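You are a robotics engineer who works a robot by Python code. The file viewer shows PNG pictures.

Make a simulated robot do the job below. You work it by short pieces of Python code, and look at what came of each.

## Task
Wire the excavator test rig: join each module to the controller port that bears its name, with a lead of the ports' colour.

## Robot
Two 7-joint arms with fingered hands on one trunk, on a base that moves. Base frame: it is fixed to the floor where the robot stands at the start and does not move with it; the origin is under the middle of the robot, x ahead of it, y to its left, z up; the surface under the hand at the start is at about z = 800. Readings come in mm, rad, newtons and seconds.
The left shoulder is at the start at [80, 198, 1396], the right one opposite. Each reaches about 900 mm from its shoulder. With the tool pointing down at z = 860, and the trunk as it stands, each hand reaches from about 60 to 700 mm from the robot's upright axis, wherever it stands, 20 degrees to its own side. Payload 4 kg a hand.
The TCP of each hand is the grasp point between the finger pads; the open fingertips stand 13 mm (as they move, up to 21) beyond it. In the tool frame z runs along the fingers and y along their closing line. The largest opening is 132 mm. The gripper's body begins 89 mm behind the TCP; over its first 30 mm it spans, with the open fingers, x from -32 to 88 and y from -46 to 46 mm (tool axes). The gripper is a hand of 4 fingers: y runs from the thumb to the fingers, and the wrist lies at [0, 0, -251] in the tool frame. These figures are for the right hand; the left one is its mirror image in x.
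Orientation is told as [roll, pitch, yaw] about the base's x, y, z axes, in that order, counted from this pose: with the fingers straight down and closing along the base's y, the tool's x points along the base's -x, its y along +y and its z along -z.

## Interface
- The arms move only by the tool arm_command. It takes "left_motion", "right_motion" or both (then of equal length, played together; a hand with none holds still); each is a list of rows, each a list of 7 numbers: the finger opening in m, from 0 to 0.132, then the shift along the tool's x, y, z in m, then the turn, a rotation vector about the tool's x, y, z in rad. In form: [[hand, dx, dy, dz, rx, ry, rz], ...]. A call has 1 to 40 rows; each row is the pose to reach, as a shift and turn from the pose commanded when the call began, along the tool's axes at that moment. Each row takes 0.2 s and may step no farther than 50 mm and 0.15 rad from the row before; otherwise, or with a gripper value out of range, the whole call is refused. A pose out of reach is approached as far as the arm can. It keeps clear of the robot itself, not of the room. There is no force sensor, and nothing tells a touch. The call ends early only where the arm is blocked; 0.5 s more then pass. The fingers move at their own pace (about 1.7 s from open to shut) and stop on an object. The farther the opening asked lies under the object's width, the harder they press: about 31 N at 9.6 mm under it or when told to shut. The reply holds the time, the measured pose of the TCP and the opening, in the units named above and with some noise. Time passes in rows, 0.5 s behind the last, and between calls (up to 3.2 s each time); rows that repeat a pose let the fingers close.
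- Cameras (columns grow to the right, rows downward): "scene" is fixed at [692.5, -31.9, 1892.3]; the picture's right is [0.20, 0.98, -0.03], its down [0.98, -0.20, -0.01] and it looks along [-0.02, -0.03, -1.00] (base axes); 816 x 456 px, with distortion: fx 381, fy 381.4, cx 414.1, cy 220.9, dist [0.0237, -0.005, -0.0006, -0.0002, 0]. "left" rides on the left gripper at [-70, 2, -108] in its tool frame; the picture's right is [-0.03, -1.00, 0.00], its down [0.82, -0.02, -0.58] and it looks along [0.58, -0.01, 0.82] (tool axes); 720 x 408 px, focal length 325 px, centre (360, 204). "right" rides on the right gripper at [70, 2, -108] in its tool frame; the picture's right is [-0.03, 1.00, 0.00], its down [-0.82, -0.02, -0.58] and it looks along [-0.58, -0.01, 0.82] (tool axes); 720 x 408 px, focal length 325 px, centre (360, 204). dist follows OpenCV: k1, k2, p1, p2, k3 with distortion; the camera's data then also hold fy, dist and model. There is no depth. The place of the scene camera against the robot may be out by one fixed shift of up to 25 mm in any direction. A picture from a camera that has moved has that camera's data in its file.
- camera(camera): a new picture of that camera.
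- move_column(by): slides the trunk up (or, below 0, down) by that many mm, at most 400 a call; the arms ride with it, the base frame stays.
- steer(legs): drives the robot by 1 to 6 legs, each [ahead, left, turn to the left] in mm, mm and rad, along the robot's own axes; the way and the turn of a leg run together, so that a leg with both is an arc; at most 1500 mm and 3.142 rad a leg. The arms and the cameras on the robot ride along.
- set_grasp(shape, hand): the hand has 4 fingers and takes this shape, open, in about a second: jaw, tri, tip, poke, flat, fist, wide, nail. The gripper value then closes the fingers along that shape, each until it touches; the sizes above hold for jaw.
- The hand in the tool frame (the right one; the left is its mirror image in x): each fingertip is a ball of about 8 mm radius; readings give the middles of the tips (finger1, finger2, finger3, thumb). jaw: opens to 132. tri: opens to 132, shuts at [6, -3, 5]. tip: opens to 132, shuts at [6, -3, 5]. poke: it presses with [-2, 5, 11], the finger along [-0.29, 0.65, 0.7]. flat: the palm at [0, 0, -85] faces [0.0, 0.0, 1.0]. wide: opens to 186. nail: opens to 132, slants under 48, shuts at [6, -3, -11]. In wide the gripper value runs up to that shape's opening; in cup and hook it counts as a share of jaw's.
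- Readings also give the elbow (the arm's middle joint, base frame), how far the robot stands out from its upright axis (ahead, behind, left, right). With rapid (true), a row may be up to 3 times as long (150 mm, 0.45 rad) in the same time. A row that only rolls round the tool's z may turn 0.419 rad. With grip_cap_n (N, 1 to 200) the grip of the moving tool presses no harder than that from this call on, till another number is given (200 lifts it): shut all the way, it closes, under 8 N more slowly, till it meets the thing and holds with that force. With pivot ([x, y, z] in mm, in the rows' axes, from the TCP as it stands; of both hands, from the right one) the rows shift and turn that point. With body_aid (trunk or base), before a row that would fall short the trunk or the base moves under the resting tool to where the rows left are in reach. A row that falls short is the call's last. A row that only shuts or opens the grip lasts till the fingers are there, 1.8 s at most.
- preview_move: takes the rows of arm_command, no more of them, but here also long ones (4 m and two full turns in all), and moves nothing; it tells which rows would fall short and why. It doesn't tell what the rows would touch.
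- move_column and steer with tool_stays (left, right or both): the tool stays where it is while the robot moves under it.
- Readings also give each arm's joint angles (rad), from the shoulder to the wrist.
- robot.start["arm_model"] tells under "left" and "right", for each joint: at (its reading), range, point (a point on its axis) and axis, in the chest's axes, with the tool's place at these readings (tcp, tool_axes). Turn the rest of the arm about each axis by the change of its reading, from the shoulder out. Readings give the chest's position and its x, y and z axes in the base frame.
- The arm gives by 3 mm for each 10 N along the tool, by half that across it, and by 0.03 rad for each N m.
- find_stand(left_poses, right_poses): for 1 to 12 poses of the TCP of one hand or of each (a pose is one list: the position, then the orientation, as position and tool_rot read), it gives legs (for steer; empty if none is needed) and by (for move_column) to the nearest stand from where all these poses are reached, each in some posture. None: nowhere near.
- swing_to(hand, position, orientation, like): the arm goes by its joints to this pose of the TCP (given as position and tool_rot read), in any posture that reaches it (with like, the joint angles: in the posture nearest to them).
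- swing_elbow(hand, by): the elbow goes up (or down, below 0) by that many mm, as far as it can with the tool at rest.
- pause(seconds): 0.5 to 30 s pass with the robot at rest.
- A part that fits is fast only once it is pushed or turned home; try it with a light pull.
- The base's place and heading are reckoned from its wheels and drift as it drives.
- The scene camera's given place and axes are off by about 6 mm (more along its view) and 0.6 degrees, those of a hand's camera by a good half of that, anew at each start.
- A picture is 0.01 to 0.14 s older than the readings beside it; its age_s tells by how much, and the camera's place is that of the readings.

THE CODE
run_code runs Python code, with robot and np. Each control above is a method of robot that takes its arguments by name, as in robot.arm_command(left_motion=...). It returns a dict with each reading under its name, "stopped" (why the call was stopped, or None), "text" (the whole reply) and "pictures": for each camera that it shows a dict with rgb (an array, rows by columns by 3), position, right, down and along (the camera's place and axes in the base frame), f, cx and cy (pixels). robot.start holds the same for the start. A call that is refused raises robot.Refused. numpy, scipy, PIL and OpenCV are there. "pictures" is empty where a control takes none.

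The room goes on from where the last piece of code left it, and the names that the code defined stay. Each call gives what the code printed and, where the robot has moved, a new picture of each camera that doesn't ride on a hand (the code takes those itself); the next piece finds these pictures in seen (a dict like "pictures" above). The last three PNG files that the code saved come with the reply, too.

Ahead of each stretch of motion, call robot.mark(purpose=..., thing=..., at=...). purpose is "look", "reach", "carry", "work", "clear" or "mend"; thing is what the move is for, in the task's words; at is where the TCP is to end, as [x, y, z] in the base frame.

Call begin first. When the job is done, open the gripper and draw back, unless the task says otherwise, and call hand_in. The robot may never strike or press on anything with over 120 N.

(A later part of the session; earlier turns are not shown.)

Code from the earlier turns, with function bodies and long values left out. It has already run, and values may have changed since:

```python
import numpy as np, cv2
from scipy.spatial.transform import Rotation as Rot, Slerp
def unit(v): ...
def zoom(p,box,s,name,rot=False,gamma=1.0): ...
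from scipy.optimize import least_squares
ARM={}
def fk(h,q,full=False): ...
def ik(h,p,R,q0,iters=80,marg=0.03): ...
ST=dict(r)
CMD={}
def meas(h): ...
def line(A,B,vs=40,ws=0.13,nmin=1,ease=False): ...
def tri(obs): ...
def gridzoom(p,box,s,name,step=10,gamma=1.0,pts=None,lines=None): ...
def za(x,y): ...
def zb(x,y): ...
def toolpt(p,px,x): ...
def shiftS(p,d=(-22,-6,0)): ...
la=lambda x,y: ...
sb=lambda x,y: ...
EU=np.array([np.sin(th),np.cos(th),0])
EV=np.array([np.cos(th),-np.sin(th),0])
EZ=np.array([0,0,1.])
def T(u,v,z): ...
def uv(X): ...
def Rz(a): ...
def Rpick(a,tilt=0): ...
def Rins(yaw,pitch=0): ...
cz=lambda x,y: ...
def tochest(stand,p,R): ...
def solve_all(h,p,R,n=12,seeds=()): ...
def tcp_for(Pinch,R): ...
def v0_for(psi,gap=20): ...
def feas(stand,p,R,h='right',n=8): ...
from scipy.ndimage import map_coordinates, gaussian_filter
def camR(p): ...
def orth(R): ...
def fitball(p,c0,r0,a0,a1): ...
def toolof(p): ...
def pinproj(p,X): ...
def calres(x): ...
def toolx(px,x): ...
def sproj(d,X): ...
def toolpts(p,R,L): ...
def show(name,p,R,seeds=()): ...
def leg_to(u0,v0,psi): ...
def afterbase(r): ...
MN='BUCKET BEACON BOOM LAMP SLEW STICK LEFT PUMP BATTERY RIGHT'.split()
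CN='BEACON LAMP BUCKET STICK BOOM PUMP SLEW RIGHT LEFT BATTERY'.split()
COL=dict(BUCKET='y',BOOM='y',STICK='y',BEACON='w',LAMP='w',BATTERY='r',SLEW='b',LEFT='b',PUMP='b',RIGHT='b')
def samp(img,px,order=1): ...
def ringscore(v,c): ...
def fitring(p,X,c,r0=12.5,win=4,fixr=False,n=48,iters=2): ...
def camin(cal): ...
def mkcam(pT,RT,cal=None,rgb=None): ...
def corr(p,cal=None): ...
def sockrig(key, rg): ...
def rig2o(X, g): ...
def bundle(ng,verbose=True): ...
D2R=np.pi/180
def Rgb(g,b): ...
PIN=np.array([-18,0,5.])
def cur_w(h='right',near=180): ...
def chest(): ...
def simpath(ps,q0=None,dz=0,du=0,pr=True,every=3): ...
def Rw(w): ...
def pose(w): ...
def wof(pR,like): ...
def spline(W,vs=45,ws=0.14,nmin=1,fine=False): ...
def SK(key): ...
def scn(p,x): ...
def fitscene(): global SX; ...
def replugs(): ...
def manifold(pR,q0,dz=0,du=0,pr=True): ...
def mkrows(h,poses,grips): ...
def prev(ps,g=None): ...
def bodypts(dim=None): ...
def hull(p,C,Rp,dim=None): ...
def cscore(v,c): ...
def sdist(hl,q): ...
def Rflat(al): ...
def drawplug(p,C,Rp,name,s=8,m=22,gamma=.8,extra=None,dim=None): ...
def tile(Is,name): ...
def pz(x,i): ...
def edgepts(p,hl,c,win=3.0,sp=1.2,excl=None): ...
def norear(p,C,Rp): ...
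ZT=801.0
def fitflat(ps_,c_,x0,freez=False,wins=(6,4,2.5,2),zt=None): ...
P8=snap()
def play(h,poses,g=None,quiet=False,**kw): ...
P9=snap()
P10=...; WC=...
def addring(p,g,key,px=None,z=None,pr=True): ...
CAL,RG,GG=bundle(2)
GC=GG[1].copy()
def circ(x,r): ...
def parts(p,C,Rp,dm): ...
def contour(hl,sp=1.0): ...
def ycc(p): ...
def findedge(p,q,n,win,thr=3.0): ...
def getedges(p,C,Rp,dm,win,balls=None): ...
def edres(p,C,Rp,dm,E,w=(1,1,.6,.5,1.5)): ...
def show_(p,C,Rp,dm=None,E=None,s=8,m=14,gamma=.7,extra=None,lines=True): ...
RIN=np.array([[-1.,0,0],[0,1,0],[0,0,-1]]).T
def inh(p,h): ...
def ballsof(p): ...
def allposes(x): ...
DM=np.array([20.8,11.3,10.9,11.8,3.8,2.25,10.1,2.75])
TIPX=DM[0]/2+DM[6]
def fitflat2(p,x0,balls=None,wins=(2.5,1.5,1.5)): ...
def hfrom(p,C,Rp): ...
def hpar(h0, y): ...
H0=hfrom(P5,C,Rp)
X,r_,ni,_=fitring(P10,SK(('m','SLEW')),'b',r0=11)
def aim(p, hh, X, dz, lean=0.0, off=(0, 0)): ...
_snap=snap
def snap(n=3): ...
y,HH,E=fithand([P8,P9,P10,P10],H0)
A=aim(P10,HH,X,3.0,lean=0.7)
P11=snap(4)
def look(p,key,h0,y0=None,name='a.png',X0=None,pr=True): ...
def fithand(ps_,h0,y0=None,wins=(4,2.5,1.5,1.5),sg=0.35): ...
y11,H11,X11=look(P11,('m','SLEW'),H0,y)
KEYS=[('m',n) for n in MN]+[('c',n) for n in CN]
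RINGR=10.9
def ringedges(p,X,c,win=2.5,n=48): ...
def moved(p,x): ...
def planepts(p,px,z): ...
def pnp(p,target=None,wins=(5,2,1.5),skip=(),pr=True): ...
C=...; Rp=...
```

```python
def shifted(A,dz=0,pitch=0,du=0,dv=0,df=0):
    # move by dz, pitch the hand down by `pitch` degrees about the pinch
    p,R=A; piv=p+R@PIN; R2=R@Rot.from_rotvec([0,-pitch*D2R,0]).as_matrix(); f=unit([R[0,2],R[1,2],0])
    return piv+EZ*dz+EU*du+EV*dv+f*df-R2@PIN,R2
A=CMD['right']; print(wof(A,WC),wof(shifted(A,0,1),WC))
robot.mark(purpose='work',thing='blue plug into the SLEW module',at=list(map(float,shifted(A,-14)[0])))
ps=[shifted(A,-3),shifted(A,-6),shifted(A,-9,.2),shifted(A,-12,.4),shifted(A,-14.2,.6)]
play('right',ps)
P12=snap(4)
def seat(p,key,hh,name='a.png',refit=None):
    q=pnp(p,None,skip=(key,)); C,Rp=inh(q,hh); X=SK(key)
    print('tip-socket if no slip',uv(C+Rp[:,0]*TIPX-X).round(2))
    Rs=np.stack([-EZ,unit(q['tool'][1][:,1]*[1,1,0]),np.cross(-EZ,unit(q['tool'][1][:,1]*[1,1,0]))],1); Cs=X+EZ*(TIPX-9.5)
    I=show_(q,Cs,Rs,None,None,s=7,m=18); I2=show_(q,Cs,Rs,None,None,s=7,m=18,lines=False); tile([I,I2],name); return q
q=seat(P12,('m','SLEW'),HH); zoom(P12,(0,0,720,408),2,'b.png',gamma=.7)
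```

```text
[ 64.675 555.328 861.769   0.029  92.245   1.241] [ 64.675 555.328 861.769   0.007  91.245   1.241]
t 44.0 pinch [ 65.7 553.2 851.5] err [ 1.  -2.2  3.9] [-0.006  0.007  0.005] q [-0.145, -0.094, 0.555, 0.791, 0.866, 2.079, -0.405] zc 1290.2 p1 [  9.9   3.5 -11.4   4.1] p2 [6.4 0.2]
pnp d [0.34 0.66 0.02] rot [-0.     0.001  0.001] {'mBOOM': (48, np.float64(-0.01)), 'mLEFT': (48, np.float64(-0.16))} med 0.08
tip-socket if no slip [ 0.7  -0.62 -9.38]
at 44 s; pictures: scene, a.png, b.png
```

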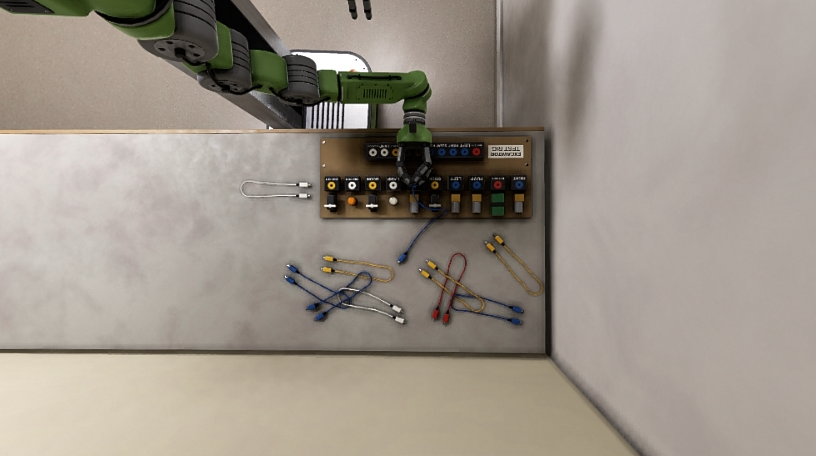

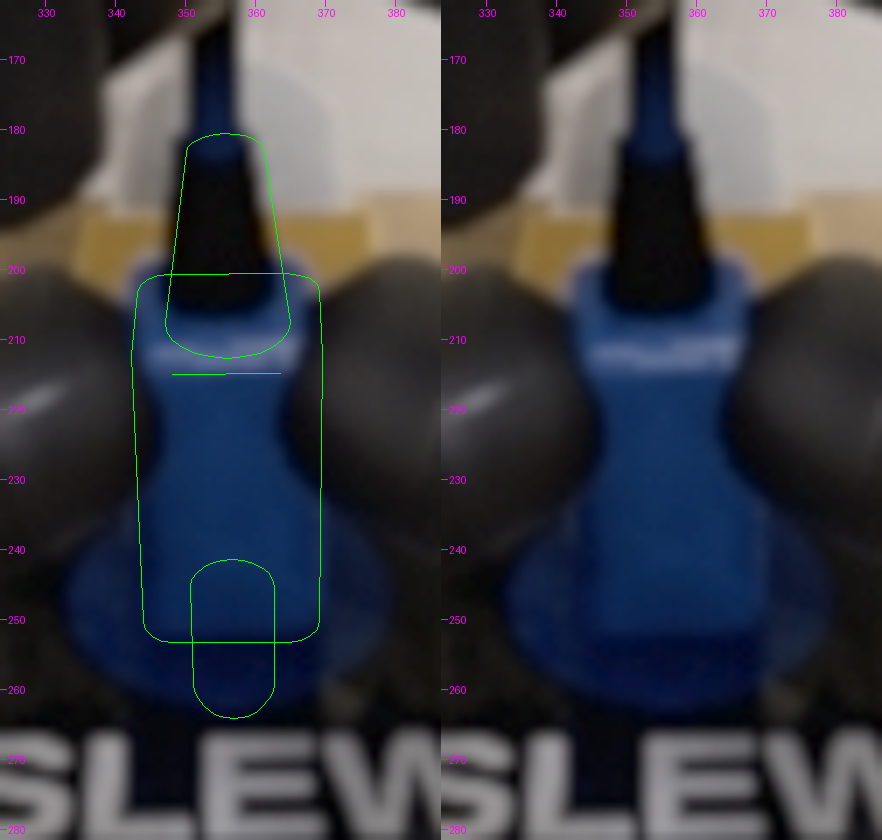

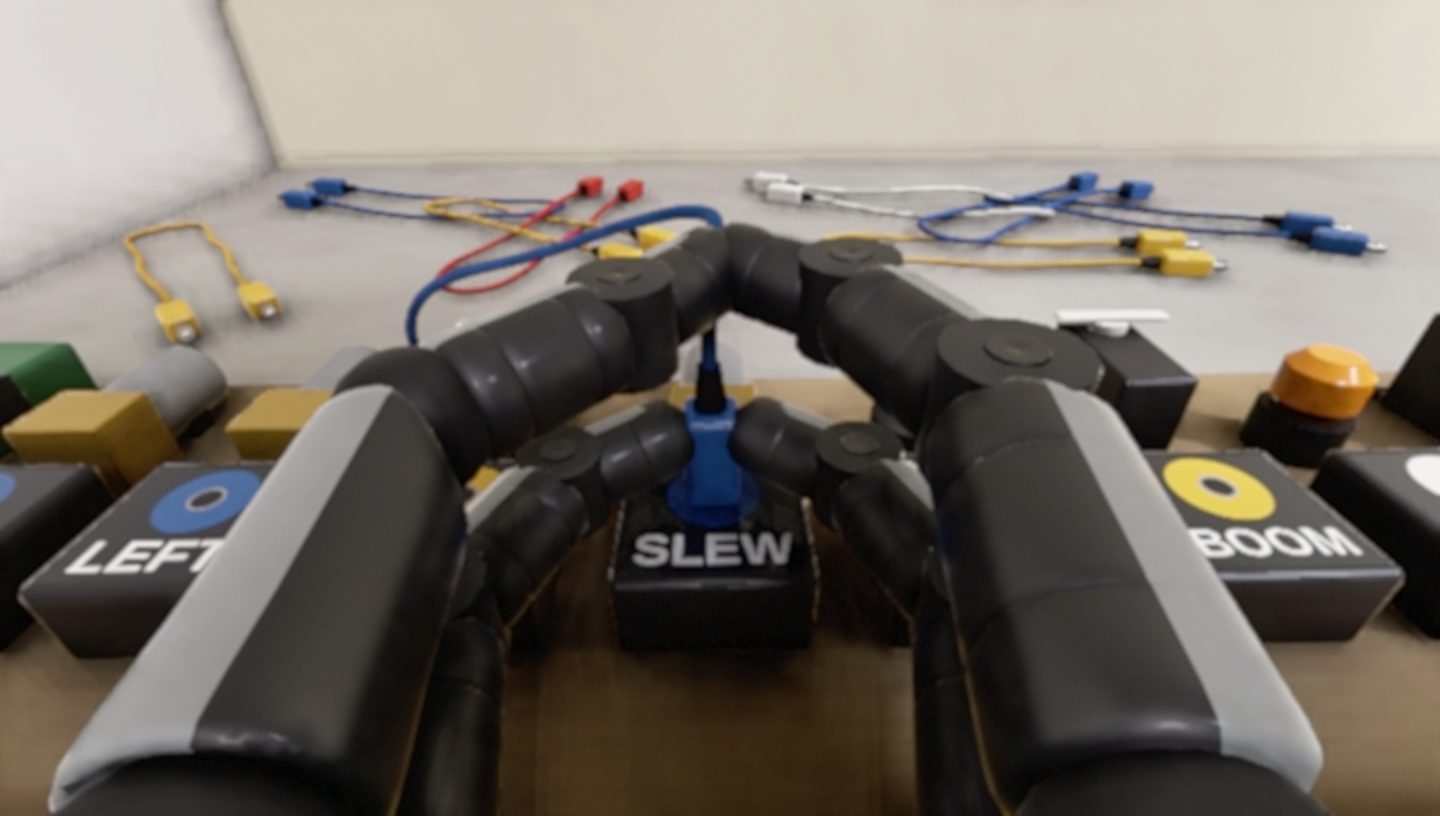

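```python
A=CMD['right']
ps=[shifted(A,1.2),shifted(A,2.2),shifted(A,2.2),shifted(A,2.4),shifted(A,4),shifted(A,5.5)]
play('right',ps,grip_cap_n=2)
P13=snap(4); q=seat(P13,('m','SLEW'),HH); print(ST['right_gripper_width'])
```

```text
t 45.7 pinch [ 63.3 553.2 852.3] err [-1.4 -2.2 -0.8] [-0.001  0.002  0.001] q [-0.147, -0.112, 0.569, 0.81, 0.869, 2.08, -0.422] zc 1290.8 p1 [ 11.2   4.4 -13.8   5.1] p2 [ 6.7 -1.8]
pnp d [1.42 0.4  0.42] rot [ 0.002  0.001 -0.002] {'mBEACON': (17, np.float64(0.03)), 'mBOOM': (48, np.float64(-0.05)), 'mLEFT': (48, np.float64(-0.11))} med 0.11
tip-socket if no slip [-0.62 -1.09 -8.22]
0.0
at 46 s; pictures: scene, a.png
```

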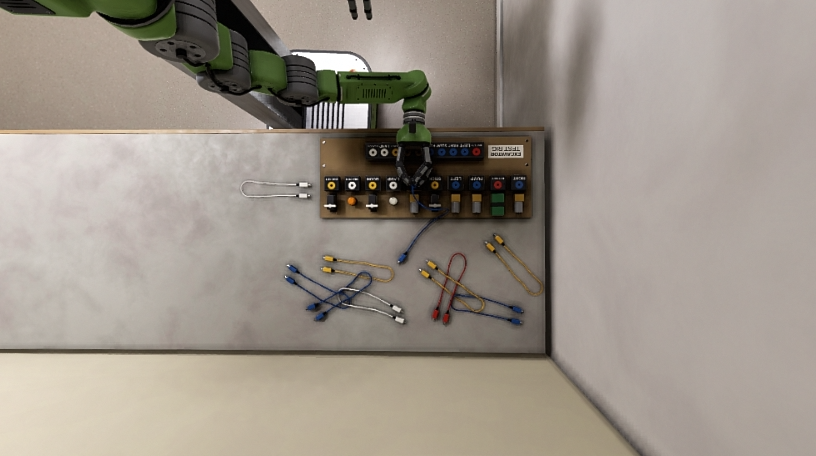

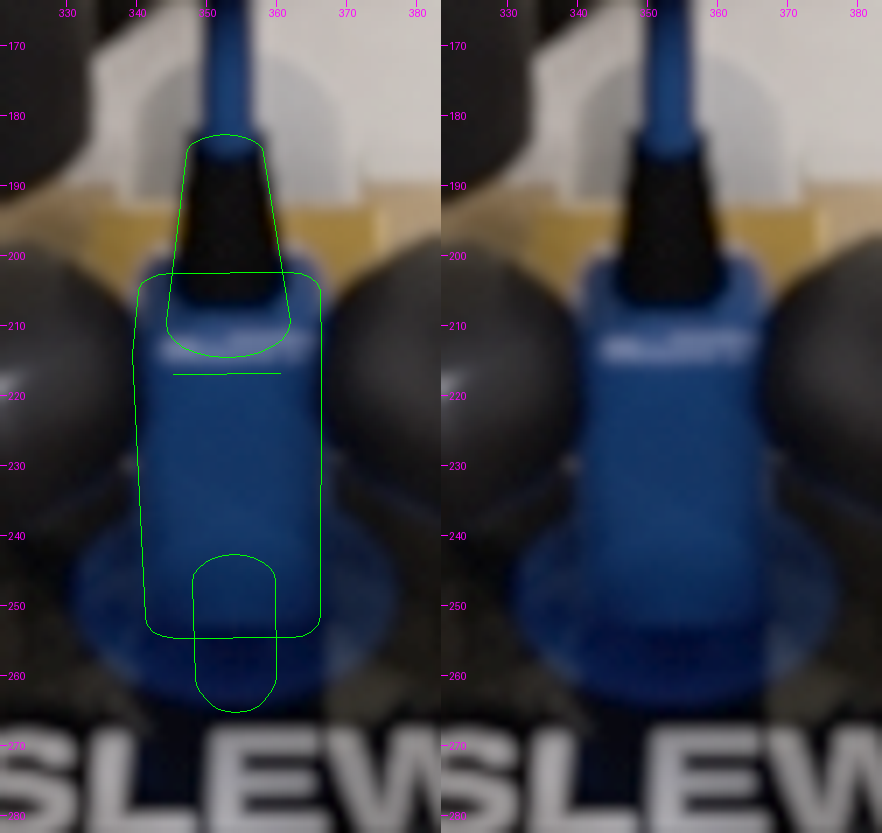

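```python
A=CMD['right']
play('right',[shifted(A,1.2),shifted(A,2.5)])
P14=snap(4); q=seat(P14,('m','SLEW'),HH); print(ST['right_fingertips'])
```

```text
t 46.5 pinch [ 64.7 553.3 855.4] err [-0.  -2.  -0.2] [-0.005  0.003  0.001] q [-0.145, -0.119, 0.578, 0.817, 0.869, 2.079, -0.429] zc 1290.8 p1 [ 11.2   4.4 -13.8   5.1] p2 [ 6.7 -2.1]
pnp d [0.55 0.49 0.36] rot [0.001 0.001 0.001] {'mBEACON': (19, np.float64(-0.01)), 'mBOOM': (41, np.float64(-0.03)), 'mLEFT': (40, np.float64(-0.09))} med 0.06
tip-socket if no slip [-0.17 -0.77 -5.17]
[[17.7, 6.7, 6.2], [-18.3, 11.2, 4.4], [-18.3, -13.8, 5.1], [18.5, -2.1, 6.0]]
at 47 s; pictures: scene, a.png
```

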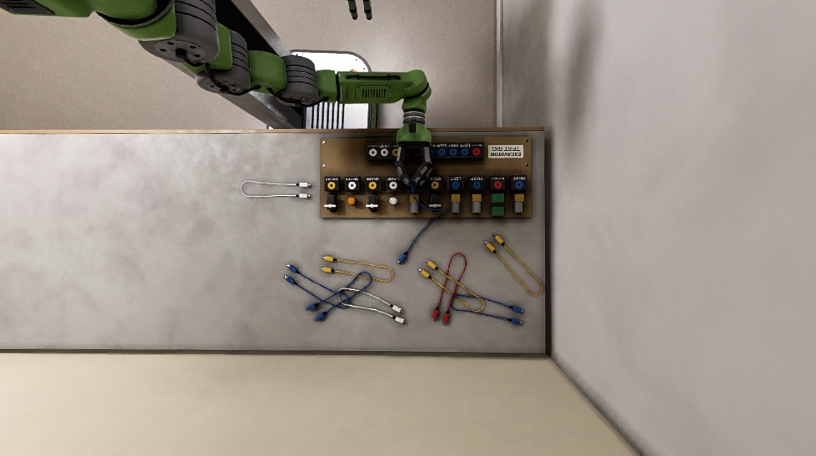

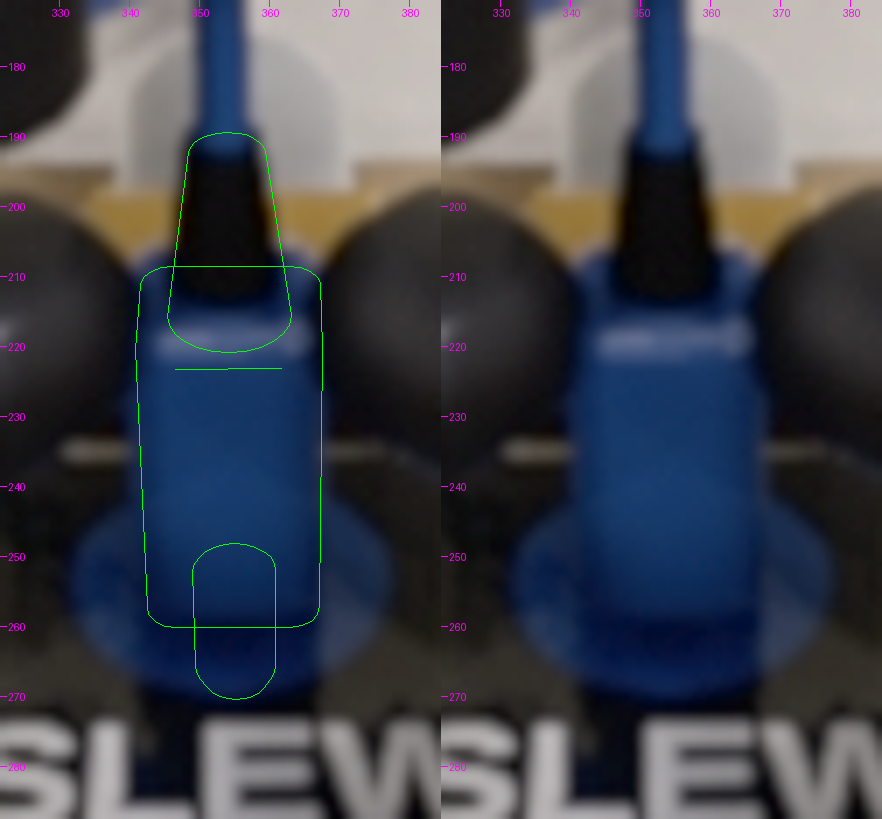

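```python
def mk(purpose,thing,p): robot.mark(purpose=purpose,thing=thing,at=[float(round(v,1)) for v in p])
def rho_of(al,g=20,wrap=None):
    ge=(al+180)%360-360            # -360..0
    if wrap is None: wrap=ge<-310
    return ge+(360 if wrap else 0)-g
def hoverw(u,v,al,z=858,g=20,wrap=None):
    return np.array([u-7*np.sin(al*D2R),v-7*np.cos(al*D2R),z,g,0,rho_of(al,g,wrap)])
def leave(thing,op=0.022,back=24,up=14):
    global WC
    A=CMD['right']; B=shifted(A,up,1.5,df=-back); mk('clear',thing,B[0])
    ps=[A,shifted(A,up*.25,.5,df=-back*.4),B]; WC=wof(B,[0,0,0,0,90,0]); return ps
def go(W,g=None,pre=(),vs=45,**kw):
    global WC
    ps=list(pre)+spline([WC]+[np.array(w,float) for w in W],vs=vs,ws=0.146)
    if not prev(ps):
        simpath(ps,every=6); raise RuntimeError('path not in reach')
    play('right',ps,g,**kw); WC=np.array(W[-1],float)
def findflat(p,c_,x0,balls=None,name='a.png',search=True):
    x=np.array(x0,float)
    if search:   # coarse search on the colour (or brightness) of the body
        im=p['rgb'].astype(float); best=[]
        gi=np.array([[a,b,DM[2]/2] for a in (-8,-3,3,8) for b in (-3,0,3)]); go_=np.array([[a,b,1] for a in (-8,0,8) for b in (-9,9)]+[[17,b,DM[2]/2] for b in (-5,5)]+[[-16,b,DM[2]/2] for b in (-4.5,4.5)])
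        for du in np.arange(-12,12.1,1.5):
            for dv in np.arange(-12,12.1,1.5):
                for da in (-12,-6,0,6,12):
                    C=T(x[0]+du,x[1]+dv,ZT+DM[2]/2); Rp=Rflat(x[2]+da); sc=cscore(samp(im,pinproj(p,C+np.vstack([gi,go_])@Rp.T)),c_)
                    best.append((np.percentile(sc[:12],25)+sc[:12].mean()-2*sc[12:].mean()-0.02*(du*du+dv*dv),du,dv,da))
        x=x+np.array(max(best)[1:])
    if c_!='w': x=fitflat([p],c_,x,wins=(4,2.5,2))[0][:3]
    x,(C,Rp),E=fitflat2(p,x,balls,wins=(3.5,2.5,1.5,1.5) if c_=='w' else (2.5,1.5,1.5))
    print('plug',x.round(1),'edges',[len(e) for e in E]); I=show_(p,C,Rp,None,E,s=6,m=12)
    if name: tile([gridzoom(p,(130,0,590,330),1.6,None,step=0,gamma=.75),I],name)
    return x
pre=leave('blue plug in the SLEW module')
play('right',pre,0.022,grip_cap_n=200)
P15=snap()
Wh=hoverw(-177,765.8,-98.4); mk('reach','yellow lead',pose(Wh)[0])
go([[10,525,935,5,72,-35],[-120,660,930,15,28,-180],Wh],0.022)
PH=snap(); xp=findflat(PH,'y',[-177,765.8,-98.4]); zoom(P15,(0,0,720,408),1.5,'b.png',gamma=.75)
```

```text
t 48.5 pinch [ 64.  530.  870.1] err [-0.6 -1.3  0.5] [-0.002 -0.002 -0.001] q [-0.208, -0.161, 0.637, 0.864, 0.857, 2.161, -0.539] zc 1290.8 p1 [ 19.5   4.7 -18.8   5.4] p2 [ 19.  -18.5]
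STOPPED stopped in row 14 (right hand): the arm was blocked (arm near the robot's body); the commanded pose is now the measured one
t 52.1 pinch [-49.  556.3 935. ] err [0. 0. 0.] [0. 0. 0.] q [0.077, -0.77, 0.707, 2.061, 1.621, 1.981, 0.422] zc 1286.9 p1 [ 19.5   4.7 -18.8   5.4] p2 [ 19.  -18.5]
plug [-180.2  767.1  -88.8] edges [4, 24, 23, 0, 0]
Traceback (most recent call last):
  File "code41", line 40, in <module>
    PH=snap(); xp=findflat(PH,'y',[-177,765.8,-98.4]); zoom(P15,(0,0,720,408),1.5,'b.png',gamma=.75)
                  ~~~~~~~~^^^^^^^^^^^^^^^^^^^^^^^^^^^
  File "code41", line 32, in findflat
    print('plug',x.round(1),'edges',[len(e) for e in E]); I=show_(p,C,Rp,None,E,s=6,m=12)
                                                            ~~~~~^^^^^^^^^^^^^^^^^^^^^^^^
  File "code33", line 54, in show_
    L.append((ed[0],ed[1])); I=gridzoom(p,(x0,y0,x1,y1),s,None,step=10,gamma=gamma,lines=L if lines else None,pts=extra)
                               ~~~~~~~~^^^^^^^^^^^^^^^^^^^^^^^^^^^^^^^^^^^^^^^^^^^^^^^^^^^^^^^^^^^^^^^^^^^^^^^^^^^^^^^^^
  File "code6", line 13, in gridzoom
    I=Image.fromarray(c).resize((int((x1-x0)*s),int((y1-y0)*s)),Image.BICUBIC)
ValueError: height and width must be > 0
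at 52 s; pictures: scene
```

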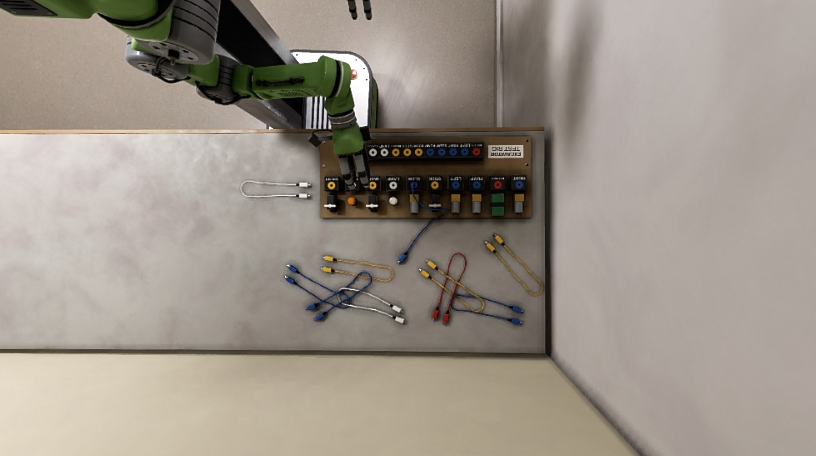

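```python
def colclear(q):
    P=fk('right',q,True)[2]; pts=np.array([P[2],(P[1]+P[2])/2,(P[2]+P[3])/2,P[3]])
    return np.hypot(np.maximum(pts[:,0]+53,0),np.maximum(abs(pts[:,1])-147,0)).min()
def simpath(ps,q0=None,dz=0,du=0,pr=True,every=3):
    q=np.array(ST['right_joint angles'] if q0 is None else q0,float); c,H=chest(); c=c+EZ*dz+EU*du; bad=0; cc=[]; lowe=[]
    for i,(p,R) in enumerate(ps):
        qn,ep,er=ik('right',H.T@(p-c),H.T@R,q,marg=0.02); dq=abs(qn-q).max(); q=qn
        P=fk('right',q,True)[2]; fail=ep>2 or er>0.02; bad+=fail; cc.append(colclear(q)); lowe.append((H@P[3]+c)[2])
        if pr and (i%every==0 or i==len(ps)-1 or (fail and bad<3)): print(i,q.round(2),'dq %.2f col %.0f'%(dq,cc[-1]),'elb',uv(H@P[3]+c).round(),'wr',uv(H@P[5]+c).round(),'FAIL %.0f %.2f'%(ep,er) if fail else '')
    return q,bad,min(cc),min(lowe)
def go(W,g=None,pre=(),vs=45,mincol=62,**kw):
    global WC
    ps=list(pre)+spline([WC]+[np.array(w,float) for w in W],vs=vs,ws=0.146)
    q,bad,cc,le=simpath(ps,pr=False); c0=colclear(np.array(ST['right_joint angles']))
    if cc<min(mincol,c0-1) or not prev(ps):
        simpath(ps,every=5); raise RuntimeError('path not good')
    r=play('right',ps,g,**kw); WC=np.array(W[-1],float)
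    if r['stopped']:
        WC=wof(CMD['right'],WC); raise RuntimeError('stopped')
print(colclear(np.array(ST['right_joint angles'])),colclear(ARM['right']['at']))
WC=wof(CMD['right'],[0,0,0,10,55,-90]); print(WC)
ps=spline([WC,[-70,660,930,20,32,-170],Wh],ws=.146); print(simpath(ps,every=4)[1:])
zoom(P15,(0,0,720,408),1.5,'b.png',gamma=.75)
```

```text
44.05832972066414 52.64085865561085
[-49.009 556.287 934.967   9.607  52.541 -90.433]
0 [ 0.13 -0.76  0.69  2.08  1.68  1.95  0.47] dq 0.06 col 40 elb [-390.  321.  995.] wr [-104.  369. 1094.] 
4 [ 0.51 -0.65  0.63  2.14  2.08  1.87  0.72] dq 0.09 col 44 elb [-359.  301.  985.] wr [-122.  445. 1116.] 
8 [ 0.75 -0.5   0.66  2.05  2.2   2.08  0.96] dq 0.07 col 73 elb [-313.  324.  980.] wr [-125.  512. 1136.] 
12 [ 0.88 -0.34  0.69  1.9   2.15  2.32  1.27] dq 0.08 col 97 elb [-279.  365.  984.] wr [-121.  570. 1149.] 
16 [ 0.99 -0.17  0.68  1.73  2.08  2.53  1.61] dq 0.09 col 119 elb [-258.  408.  992.] wr [-122.  633. 1150.] 
20 [1.09 0.01 0.6  1.55 2.   2.67 1.97] dq 0.09 col 142 elb [-248.  450. 1002.] wr [-131.  698. 1140.] 
24 [1.19 0.21 0.45 1.39 1.95 2.74 2.38] dq 0.11 col 153 elb [-246.  491. 1011.] wr [-150.  762. 1118.] 
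25 [1.2  0.23 0.42 1.38 1.95 2.75 2.43] dq 0.05 col 155 elb [-246.  495. 1012.] wr [-152.  769. 1114.] 
(np.int64(0), np.float64(32.10280251283757), np.float64(979.7569639603421))
at 52 s; pictures: b.png
```

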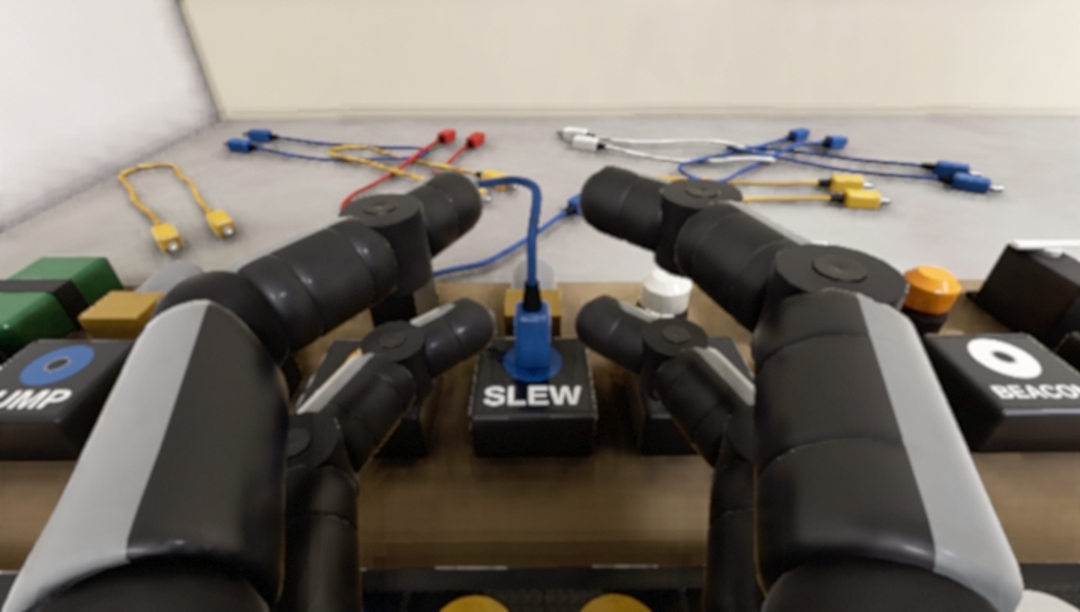

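```python
Wv=[[-15,635,935,5,34,-135],Wh]
print(simpath(spline([WC]+Wv,ws=.146),pr=False)[1:])
go(Wv,0.022)
PH=snap(); xp=findflat(PH,'y',[-177,765.8,-98.4])
```

```text
(np.int64(0), np.float64(41.69785278682892), np.float64(986.4857184775344))
0 [ 0.12 -0.73  0.72  2.05  1.65  2.    0.44] dq 0.05 col 42 elb [-380.  323.  994.] wr [ -94.  370. 1096.] 
5 [ 0.44 -0.42  0.76  1.85  1.81  2.24  0.66] dq 0.06 col 73 elb [-282.  346.  988.] wr [ -44.  470. 1136.] 
10 [ 0.65 -0.2   0.73  1.71  1.86  2.48  1.04] dq 0.08 col 110 elb [-237.  388.  996.] wr [ -35.  554. 1157.] 
15 [0.83 0.01 0.64 1.56 1.86 2.68 1.46] dq 0.09 col 142 elb [-215.  438. 1008.] wr [ -43.  641. 1162.] 
20 [1.01 0.2  0.48 1.45 1.86 2.82 1.91] dq 0.09 col 155 elb [-218.  480. 1014.] wr [ -80.  721. 1146.] 
25 [1.2  0.3  0.27 1.48 1.88 2.83 2.36] dq 0.05 col 159 elb [-246.  498. 1005.] wr [-152.  769. 1114.] 
Traceback (most recent call last):
  File "code43", line 4, in <module>
    go(Wv,0.022)
    ~~^^^^^^^^^^
  File "code42", line 17, in go
    simpath(ps,every=5); raise RuntimeError('path not good')
                         ^^^^^^^^^^^^^^^^^^^^^^^^^^^^^^^^^^^
RuntimeError: path not good
at 52 s; pictures: none, as the robot has not moved
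```

```python
Wv=[[-20,572,935,6,46,-102],[-30,660,930,8,28,-165],Wh]
print(simpath(spline([WC]+Wv,ws=.146),pr=False)[1:])
go(Wv,0.022)
PH=snap(); xp=findflat(PH,'y',[-177,765.8,-98.4])
```

```text
(np.int64(0), np.float64(45.00745330360642), np.float64(984.4684286155734))
t 57.8 pinch [-169.8  766.9  857. ] err [ 0.3  0.1 -0.9] [ 0.     0.003 -0.003] q [1.203, 0.3, 0.269, 1.485, 1.887, 2.822, 2.358] zc 1285.7 p1 [ 19.5   4.7 -18.8   5.4] p2 [ 19.  -18.5]
plug [-177.6  764.1 -100.4] edges [101, 17, 24, 0, 6]
at 58 s; pictures: scene, a.png
```

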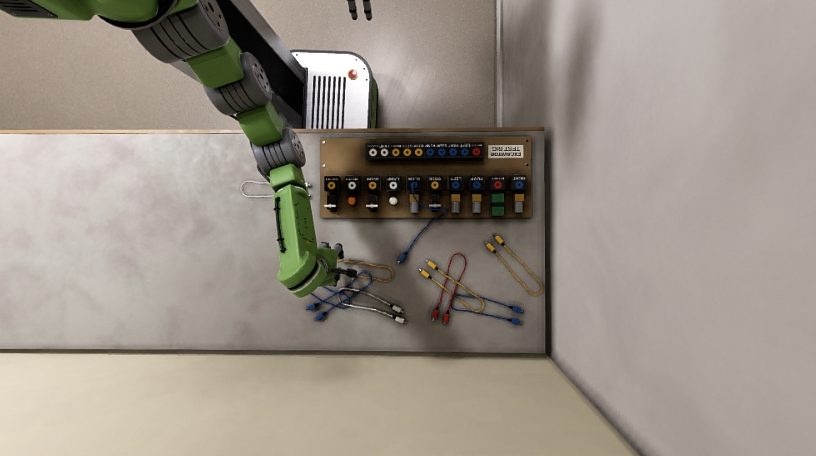

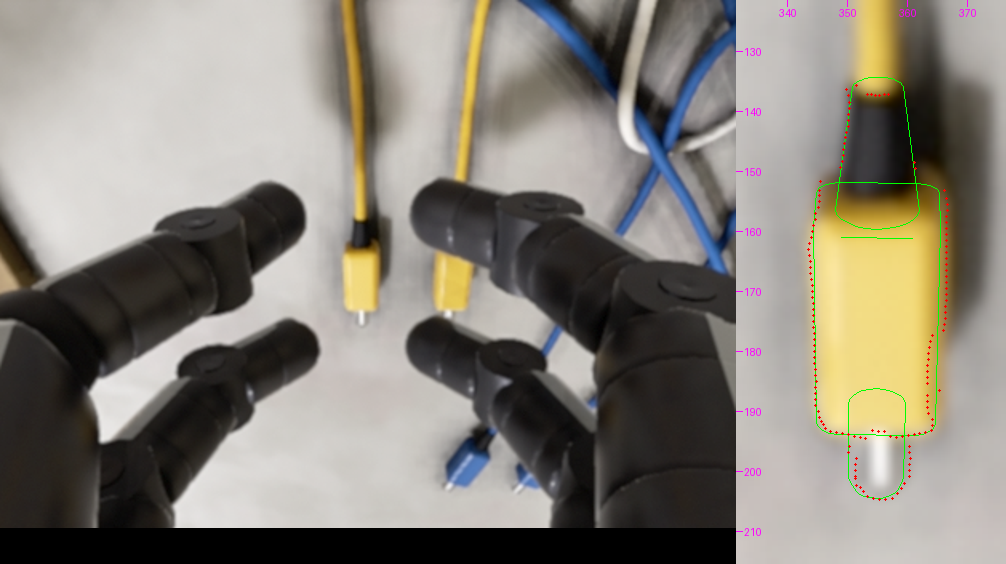

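```python
def pick(xp,c_,thing,side=0,op=0.016,lift=860,back=7.2,zoff=7.3):
    # side: +1 if its twin lies on the picture's right (tool +y), -1 left
    global WC,H0,HH,YH,PB,PL_
    al=xp[2]; a=Rflat(al)[:,0]; pT,RT=meas('right'); off=uv(CMD['right'][0]-pT); off[2]=0
    pin=uv(T(xp[0],xp[1],0)-back*a)+off; away=-side*uv(RT[:,1])
    rho=rho_of(al,WC[3],False); rho+=360*round((WC[5]-rho)/360)
    W1=np.r_[pin[:2],min(832,WC[2]-5),WC[3],0,rho]; W2=np.r_[pin[:2]+away[:2]*.3,ZT+13,WC[3],0,rho]; W3=np.r_[pin[:2]+away[:2]*1.3,ZT+zoff,WC[3],0,rho]
    ps=spline([WC,W1],vs=16)+spline([W1,W2],vs=12)+[pose(W3)]
    if not prev(ps): raise RuntimeError('no reach')
    mk('reach',thing,ps[-1][0]); r=play('right',ps,op); WC=W3
    if r['stopped']: raise RuntimeError('stopped')
    PB=snap(); x=fitflat([PB],c_,xp,wins=(7,4,2.5,2))[0][:3] if c_!='w' else xp
    if c_=='w': x=findflat(PB,'w',xp,ballsof(PB),None)
    x,(C,Rp),E=fitflat2(PB,x,ballsof(PB)); H0=hfrom(PB,C,Rp); H0[2]=7.7-(0); H0[3:5]=0
    H0[:3]=camin(CAL)[0]+(hfrom(PB,C,Rp)[:3]-camin(CAL)[0])*(7.7-camin(CAL)[0][2])/(hfrom(PB,C,Rp)[2]-camin(CAL)[0][2])
    print('on table',x.round(1),'H0',H0[:3].round(1),np.degrees(H0[5]).round(1),'zfit',hfrom(PB,C,Rp)[2].round(1)); I0=show_(PB,C,Rp,None,E,s=5,m=16)
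    if not(-27.5<H0[0]<-22.5 and abs(H0[1])<4.5 and abs(H0[5])<0.14):
        I0.save('a.png'); raise RuntimeError('check the grasp')
    grab(I0,lift)
def grab(I0=None,lift=860):
    global WC,HH,YH,PL_
    W4=WC.copy(); W4[2]=lift; A=CMD['right']
    play('right',[A,A]+spline([WC,W4],vs=20),0.002); WC=W4
    PL_=snap(); YH,HH,E=fithand([PL_],H0); print('in hand',YH[:3].round(2),np.degrees(YH[3:]).round(1))
    tile(([I0] if I0 else [])+[show_(PL_,*inh(PL_,HH),None,E,s=5,m=16)],'a.png')
pick(xp,'y','yellow lead',side=+1)
for g_,via in ((0,[-40,640,960,10,50,-85]),(-25,[-60,660,960,0,45,-90])):
    sk=uv(SK(('m','BUCKET'))); Wt=[sk[0],sk[1],872,g_,92,0]
    ps=spline([WC,[-150,740,930,15,20,-210],via,[sk[0]+30,sk[1]+5,905,g_,85,-8],Wt],ws=.146); print(g_,len(ps),simpath(ps,every=6)[1:],prev(ps))
```

```text
t 59.3 pinch [-170.3  766.7  809.8] err [0.2 2.6 1.5] [-0.004  0.002  0.003] q [1.201, 0.349, 0.066, 1.524, 2.149, 2.512, 2.662] zc 1287.0 p1 [ 15.    5.1 -15.8   4.7] p2 [ 15.2 -15.4]
on table [-177.7  765.5  -99.1] H0 [-25.    0.2   7.7] -1.4 zfit 8.3
t 60.8 pinch [-170.8  765.2  860.5] err [-0.3  1.2  0.5] [-0.004  0.002  0.003] q [1.203, 0.293, 0.272, 1.501, 1.848, 2.859, 2.361] zc 1287.2 p1 [ 13.    4.7 -10.8   5.6] p2 [ 7.8 -4.1]
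in hand [0.01 1.22 0.08] [ 0.6 -2.5  0.8]
0 [1.2  0.24 0.36 1.47 1.86 2.84 2.3 ] dq 0.09 col 155 elb [-248.  492. 1006.] wr [-154.  761. 1121.] 
6 [ 1.16 -0.05  0.64  1.64  1.95  2.72  1.6 ] dq 0.10 col 135 elb [-260.  444. 1000.] wr [-164.  689. 1159.] 
12 [ 1.08 -0.27  0.7   1.87  2.12  2.43  1.04] dq 0.09 col 112 elb [-276.  390.  988.] wr [-166.  617. 1164.] 
18 [ 0.85 -0.42  0.71  1.99  2.14  2.15  0.56] dq 0.08 col 86 elb [-293.  348.  983.] wr [-131.  545. 1155.] 
24 [ 0.52 -0.55  0.73  2.02  1.96  1.91  0.12] dq 0.07 col 56 elb [-322.  324.  985.] wr [ -94.  468. 1134.] 
30 [ 0.15 -0.76  0.7   1.99  1.51  1.81 -0.2 ] dq 0.11 col 37 elb [-391.  320.  996.] wr [ -98.  376. 1069.] 
36 [-0.26 -0.86  0.58  1.64  0.83  2.24 -0.53] dq 0.12 col 84 elb [-439.  368. 1007.] wr [-155.  304.  906.] 
37 [-0.29 -0.85  0.55  1.57  0.77  2.3  -0.54] dq 0.07 col 87 elb [-438.  372. 1005.] wr [-166.  302.  881.] 
PREVIEW right hand would fall short: row 32 (row 32: the arm would meet the robot's body; short by 3.0 mm and 0.035 rad; another posture of the arm reaches the last pose; with body_aid the robot looks for a place from which the rows are in reach)
0 38 (np.int64(0), np.float64(34.351994992423435), np.float64(983.3549587201692)) False
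0 [1.2  0.24 0.36 1.48 1.86 2.84 2.3 ] dq 0.09 col 155 elb [-248.  492. 1005.] wr [-154.  761. 1121.] 
6 [ 1.16 -0.05  0.63  1.65  1.96  2.72  1.61] dq 0.10 col 136 elb [-260.  444.  999.] wr [-164.  689. 1158.] 
12 [ 1.08 -0.26  0.7   1.86  2.11  2.45  1.05] dq 0.09 col 113 elb [-275.  393.  988.] wr [-165.  619. 1165.] 
18 [ 0.85 -0.4   0.76  1.93  2.06  2.22  0.53] dq 0.08 col 88 elb [-285.  357.  988.] wr [-125.  554. 1161.] 
24 [ 0.52 -0.55  0.83  1.9   1.79  2.06  0.05] dq 0.07 col 56 elb [-306.  334.  993.] wr [ -77.  476. 1140.] 
30 [ 0.1  -0.69  0.95  1.59  1.05  2.34 -0.4 ] dq 0.14 col 48 elb [-330.  333. 1004.] wr [ -29.  374. 1053.] 
36 [-0.08 -0.71  0.94  1.05  0.46  2.79 -0.91] dq 0.06 col 64 elb [-339.  339. 1005.] wr [-58. 326. 881.] 
-25 37 (np.int64(0), np.float64(42.145325125244675), np.float64(986.6144377018879)) True
at 61 s; pictures: scene, a.png
```

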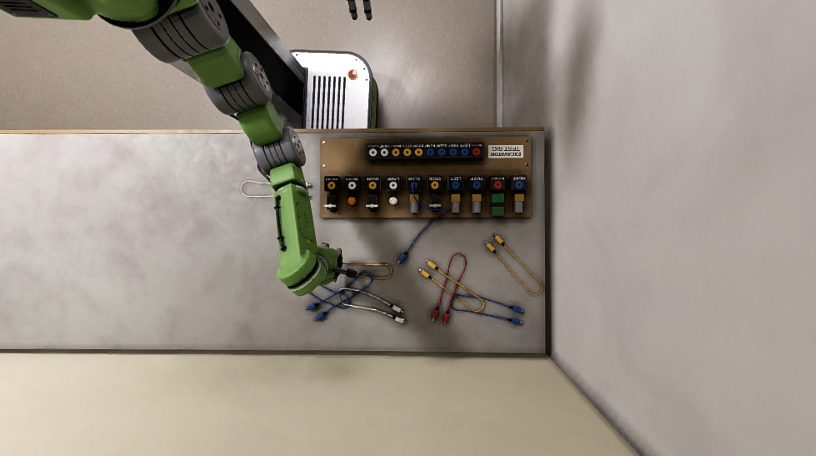

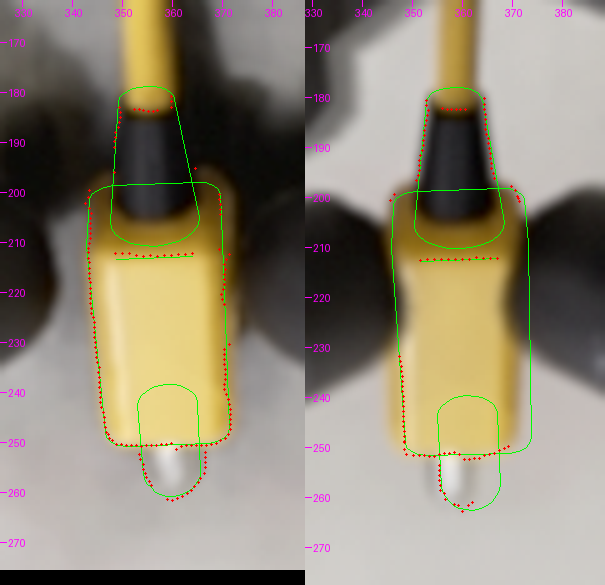

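```python
CC='y'
def getedges(p,C,Rp,dm,win,balls=None):
    body,boot,pin,ed=parts(p,C,Rp,dm); ax=unit(np.diff(pinproj(p,np.array([C,C+Rp[:,0]])),axis=0)[0])
    def free(q):
        k=np.ones(len(q),bool)
        if balls is not None:
            for b,r_ in balls: k&=np.linalg.norm(q-b,axis=1)>r_
        return k
    if CC!='w':
        e=edgepts(p,body,CC,max(win,2.),sp=1.0,excl=lambda q,n:(n@ax<-0.45) or not free(q[None])[0]); e0=np.c_[e[:,:2],np.ones(len(e))]
    else:
        q,n=contour(body); k=free(q)&(sdist(boot,q)>2); e0=findedge(p,q[k],n[k],win)
    q,n=contour(boot); k=(sdist(body,q)>2)&(abs(n@ax)<0.5)&free(q); e1=findedge(p,q[k],n[k],win,thr=6)
    q,n=contour(pin); k=(sdist(body,q)>1.5)&(win<2); e2=findedge(p,q[k],n[k],1.2)
    q=ed[0]+np.linspace(0,1,12)[:,None]*(ed[1]-ed[0]); e3=findedge(p,q,np.tile(ax,(12,1)),min(win,2.5))
    cq=pinproj(p,C+np.array([[-dm[0]/2-dm[3],y,np.sqrt(1.65**2-y*y)] for y in np.linspace(-.9,.9,6)])@Rp.T); e4=findedge(p,cq,np.tile(ax,(6,1)),win)
    return [e0,e1,e2,e3,e4]
def sdist(hl,q):
    if len(q)==0: return np.zeros(0)
    seg=np.roll(hl,-1,0)-hl; n=np.stack([seg[:,1],-seg[:,0]],1); n/=np.linalg.norm(n,axis=1)[:,None]+1e-9
    n*=np.sign(((hl-hl.mean(0))*n).sum(1))[:,None]
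    return ((q[:,None,:]-hl[None])*n[None]).sum(2).max(1)
def edres(p,C,Rp,dm,E,w=(1,1,.35,.5,1.5)):
    body,boot,pin,ed=parts(p,C,Rp,dm); r=[sdist(h,e[:,:2])*e[:,2]*ww for h,e,ww in zip((body,boot,pin),E,w)]
    t=unit(ed[1]-ed[0]); n=np.array([-t[1],t[0]]); r.append((E[3][:,:2]-ed[0])@n*E[3][:,2]*w[3])
    cq=pinproj(p,C+Rp@np.array([-dm[0]/2-dm[3],0,1.55]))[0]; r.append((E[4][:,:2]-cq)@n*E[4][:,2]*w[4])
    return np.concatenate(r)
def fithand(ps_,h0,y0=None,wins=(6,3,1.8,1.5),sg=0.35):
    f=ps_[0]['raw']['tips']; y=np.array([0,(f[1,1]+f[2,1])/2-h0[1],0,0,-0.04,0]) if y0 is None else np.array(y0,float)
    for win in wins:
        E=[getedges(p,*inh(p,hpar(h0,y)),DM,win,ballsof(p)) for p in ps_]
        s=least_squares(lambda z:np.concatenate([edres(p,*inh(p,hpar(h0,z)),DM,e,w=(1,1,.3,.4,.6))/np.sqrt(len(ps_)) for p,e in zip(ps_,E)]+[np.repeat([z[0]/sg,z[2]/sg,z[3]/.02],24)*.17]),y,loss='soft_l1',f_scale=0.7 if win<2 else 1.5,x_scale=[1,1,1,.04,.04,.04]); y=s.x
    return y,hpar(h0,y),E[-1]
def fitflat2(p,x0,balls=None,wins=(2.5,1.8,1.5)):
    x=np.array(x0[:3],float); f=lambda y:(T(y[0],y[1],ZT+DM[2]/2),Rflat(y[2]))
    for win in wins:
        E=getedges(p,*f(x),DM,win,balls); s=least_squares(lambda y:edres(p,*f(y),DM,E),x,loss='soft_l1',f_scale=0.6 if win<2 else 1); x=s.x
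    return x,f(x),E
def setH0(p,C,Rp):
    h=hfrom(p,C,Rp); c_=camin(CAL)[0]; h[:3]=c_+(h[:3]-c_)*(7.7-c_[2])/(h[2]-c_[2]); h[3:5]=0; return h
x,(C,Rp),E=fitflat2(PB,[-177.7,765.5,-99.1],ballsof(PB)); H0=setH0(PB,C,Rp); print(H0); I0=show_(PB,C,Rp,None,E,s=6,m=10)
YH,HH,E=fithand([PL_],H0); print(YH[:3],np.degrees(YH[3:])); tile([I0,show_(PL_,*inh(PL_,HH),None,E,s=6,m=10)],'a.png')
mk('carry','yellow lead, to the BUCKET module',SK(('m','BUCKET'))+[0,0,36])
afterbase(robot.steer(legs=[[-150,0,0]])); WC=wof(CMD['right'],WC); print(WC)
```

```text
[-24.94    0.371   7.7     0.      0.     -0.021]
[0.03  0.519 0.001] [ 0.354 -2.36   3.166]
base uv [-522.028  122.556] psi 87.65505273170794 stopped None out [405.0, 275.0, 337.0, 684.0]
R [-300.435  762.42   864.5  ] L [-213.2     57.004  934.3  ]
right t 62.8 pos [686.7, -447.2, 864.5] rot [0.004, -0.001, -1.953] w 0.2 stopped None
  q [1.201, 0.295, 0.274, 1.497, 1.847, 2.861, 2.36] chest [22.8, -535.8, 1287.7] tips [[18.6, 5.5, 5.5], [-17.7, 10.2, 4.8], [-18.5, -9.5, 4.2], [17.7, -1.0, 5.5]]
[-318.152  759.21   859.518   20.       0.169 -300.332]
at 63 s; pictures: scene, a.png
```

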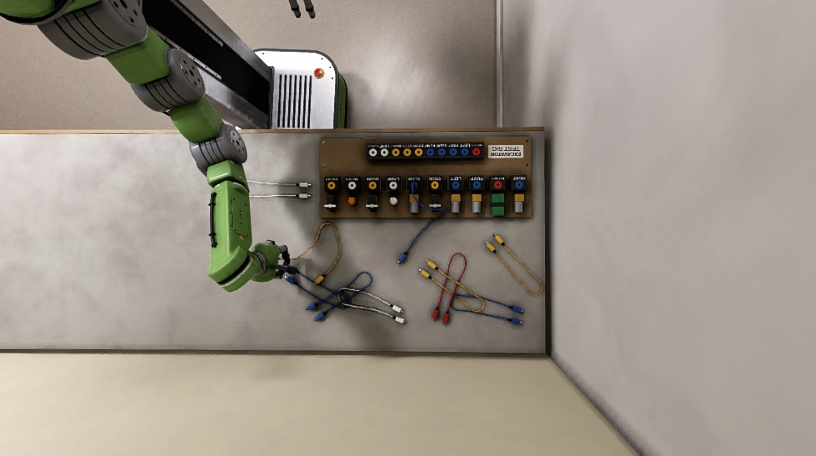

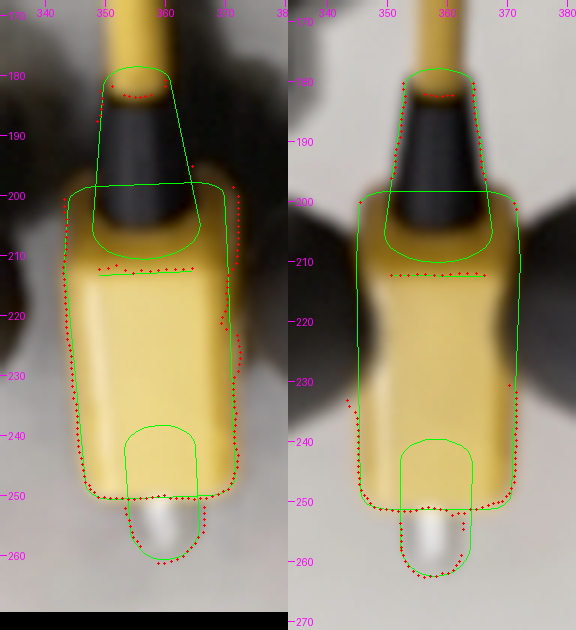

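```python
def refit(pr=True):
    global PL_,YH,HH
    PL_=snap(); YH,HH,E=fithand([PL_],H0,YH,wins=(4,2.5,1.8,1.5)); print('in hand',YH[:3].round(2),np.degrees(YH[3:]).round(1)); return show_(PL_,*inh(PL_,HH),None,E,s=6,m=10)
def above(key,dz,g=0,lean=0.7):
    # pinch pose with the tip dz over the socket
    a=Rot.from_rotvec(HH[3:]).as_matrix()@RIN[:,0]; b=90-np.degrees(np.arctan2(a[2],-a[0]))-lean
    w=np.array([0,0,0,g,b,0.]); R=Rw(w); tip=HH[:3]+a*TIPX; w[:3]=uv(SK(key)+EZ*dz-R@(tip-PIN)); return w
def coarse(p,key,rng_=12):
    # shift of the rig that best puts the ring colours where they are seen
    im=gaussian_filter(p['rgb'].astype(float),(0.7,0.7,0)); an=np.linspace(0,2*np.pi,16,endpoint=False); cs=np.stack([np.cos(an),np.sin(an),0*an],1); best=[]
    X=SK(key); c_=COL[key[1]]
    for du in np.arange(-rng_,rng_+.1,1):
        for dv in np.arange(-rng_,rng_+.1,1):
            Y=X+EU*du+EV*dv; a=ringscore(samp(im,pinproj(p,Y+cs*9.3)),c_); b=ringscore(samp(im,pinproj(p,Y+cs*12.5)),c_); d=ringscore(samp(im,pinproj(p,Y+cs*1.5)),c_)
            best.append((np.mean(np.clip(a-b,-30,80))-.3*d.mean(),du,dv))
    return np.array(max(best)[1:])
def regrig(p,key):
    global GC
    d=coarse(p,key); GC[:2]+=d
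    for it in range(2):
        q=pnp(p,key,pr=False); dR=Rot.from_matrix(q['tool'][1]@p['tool'][1].T).as_rotvec(); 
        X=SK(key); Xn=p['tool'][0]+Rot.from_rotvec([0,0,-dR[2]]).as_matrix()@(X-q['tool'][0]); GC[2]+=dR[2]; GC[:2]+=uv(Xn-SK(key))[:2]
    print('rig moved',d,'GC',GC)
def look(key,refit_=True,name='a.png',extra=()):
    global PQ,YH,HH
    p=snap(4); PQ=pnp(p,key); X=SK(key); E=None
    if refit_:
        y,hh,E=fithand([p],H0,YH,wins=(2.5,1.8,1.5)); print('refit',y[:3].round(2),np.degrees(y[3:]).round(1),'tip moves',((hh[:3]+Rot.from_rotvec(hh[3:]).as_matrix()@RIN[:,0]*TIPX)-(HH[:3]+Rot.from_rotvec(HH[3:]).as_matrix()@RIN[:,0]*TIPX)).round(2)); PQ['y']=y
    C,Rp=inh(PQ,HH); e=uv(C+Rp[:,0]*TIPX-X); print('tip-socket',e.round(2),'axis',np.degrees(uv(Rp[:,0])[:2]).round(1))
    ex=np.vstack([pinproj(PQ,X),PQ['rings'].get(key,np.zeros((0,2)))[::2]])
    if name: tile(list(extra)+[show_(PQ,C,Rp,None,E,s=6,m=10,extra=ex),gridzoom(p,(0,60,720,408),1.3,None,step=0,gamma=.75)],name)
    return e
I=refit(); key=('m','BUCKET')
go([[-275,720,935,20,24,-205],[-200,635,950,10,58,-80],above(key,12)])
regrig(snap(),key); e=look(key,extra=[I])
```

```text
in hand [-0.11  0.65 -0.13] [ 0.5 -4.   2.7]
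0 [1.2  0.27 0.31 1.5  1.87 2.84 2.31] dq 0.05 col 157 elb [-395.  486. 1004.] wr [-300.  755. 1121.] 
5 [1.14 0.01 0.56 1.66 1.93 2.76 1.73] dq 0.10 col 142 elb [-403.  444.  998.] wr [-301.  687. 1156.] 
10 [ 1.08 -0.17  0.62  1.87  2.1   2.53  1.27] dq 0.08 col 121 elb [-417.  398.  986.] wr [-307.  621. 1165.] 
15 [ 0.99 -0.33  0.57  2.06  2.26  2.18  0.87] dq 0.08 col 102 elb [-440.  347.  974.] wr [-308.  562. 1150.] 
20 [ 0.79 -0.47  0.52  2.17  2.24  1.86  0.5 ] dq 0.07 col 79 elb [-470.  307.  972.] wr [-292.  503. 1128.] 
25 [ 0.49 -0.56  0.5   2.16  1.97  1.66  0.2 ] dq 0.07 col 54 elb [-505.  297.  976.] wr [-262.  440. 1097.] 
30 [ 0.15 -0.58  0.47  1.98  1.49  1.68 -0.05] dq 0.11 col 55 elb [-522.  316.  976.] wr [-226.  373. 1033.] 
35 [-0.1  -0.4   0.38  1.55  0.97  1.96 -0.41] dq 0.11 col 88 elb [-482.  332.  964.] wr [-180.  313.  914.] 
37 [-0.14 -0.31  0.34  1.38  0.82  2.08 -0.54] dq 0.05 col 100 elb [-459.  330.  961.] wr [-166.  299.  875.] 
Traceback (most recent call last):
  File "code47", line 35, in <module>
    go([[-275,720,935,20,24,-205],[-200,635,950,10,58,-80],above(key,12)])
    ~~^^^^^^^^^^^^^^^^^^^^^^^^^^^^^^^^^^^^^^^^^^^^^^^^^^^^^^^^^^^^^^^^^^^^
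  File "code42", line 17, in go
    simpath(ps,every=5); raise RuntimeError('path not good')
                         ^^^^^^^^^^^^^^^^^^^^^^^^^^^^^^^^^^^
RuntimeError: path not good
at 66 s; pictures: none, as the robot has not moved
```

```python
def go(W,g=None,pre=(),vs=45,mincol=62,**kw):
    global WC
    W=[np.array(w,float) for w in W]; c0=colclear(np.array(ST['right_joint angles']))
    for k in range(7):
        W2=[w+(np.array([12*k,4*k,0,-3*k,0,3*k]) if i<len(W)-1 and w[4]>15 else 0) for i,w in enumerate(W)]
        ps=list(pre)+spline([WC]+W2,vs=vs,ws=0.146); q,bad,cc,le=simpath(ps,pr=False)
        if cc>=min(mincol,c0-1): break
    if k: print('widened',k,'col',round(cc))
    if cc<min(mincol,c0-1) or not prev(ps):
        simpath(ps,every=5); raise RuntimeError('path not good')
    r=play('right',ps,g,**kw); WC=W[-1]
    if r['stopped']:
        WC=wof(CMD['right'],WC); raise RuntimeError('stopped')
go([[-270,725,935,20,24,-205],[-180,640,950,5,58,-75],above(key,12)])
regrig(snap(),key); e=look(key,extra=[I])
```

```text
widened 1 col 65
t 77.9 pinch [-168.5  554.4  873.3] err [-2.7 -1.8  1.4] [ 0.001 -0.004  0.001] q [-0.15, -0.34, 0.401, 1.344, 0.827, 2.082, -0.545] zc 1286.4 p1 [10.2  4.8 -9.1  4.5] p2 [ 5.5 -1. ]
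rig moved [-3. -1.] GC [-6.439 -1.412 -0.008]
pnp d [ 0.03 -0.02  0.63] rot [-0.     0.001 -0.   ] {'mBUCKET': (48, np.float64(-0.05)), 'mLAMP': (29, np.float64(0.11))} med 0.07
refit [-0.22  0.7  -0.45] [ 0.4 -6.   1.9] tip moves [-0.14  0.43 -1.23]
tip-socket [ 0.26 -1.58 13.95] axis [ 1.5 -1. ]
at 78 s; pictures: scene, a.png
```

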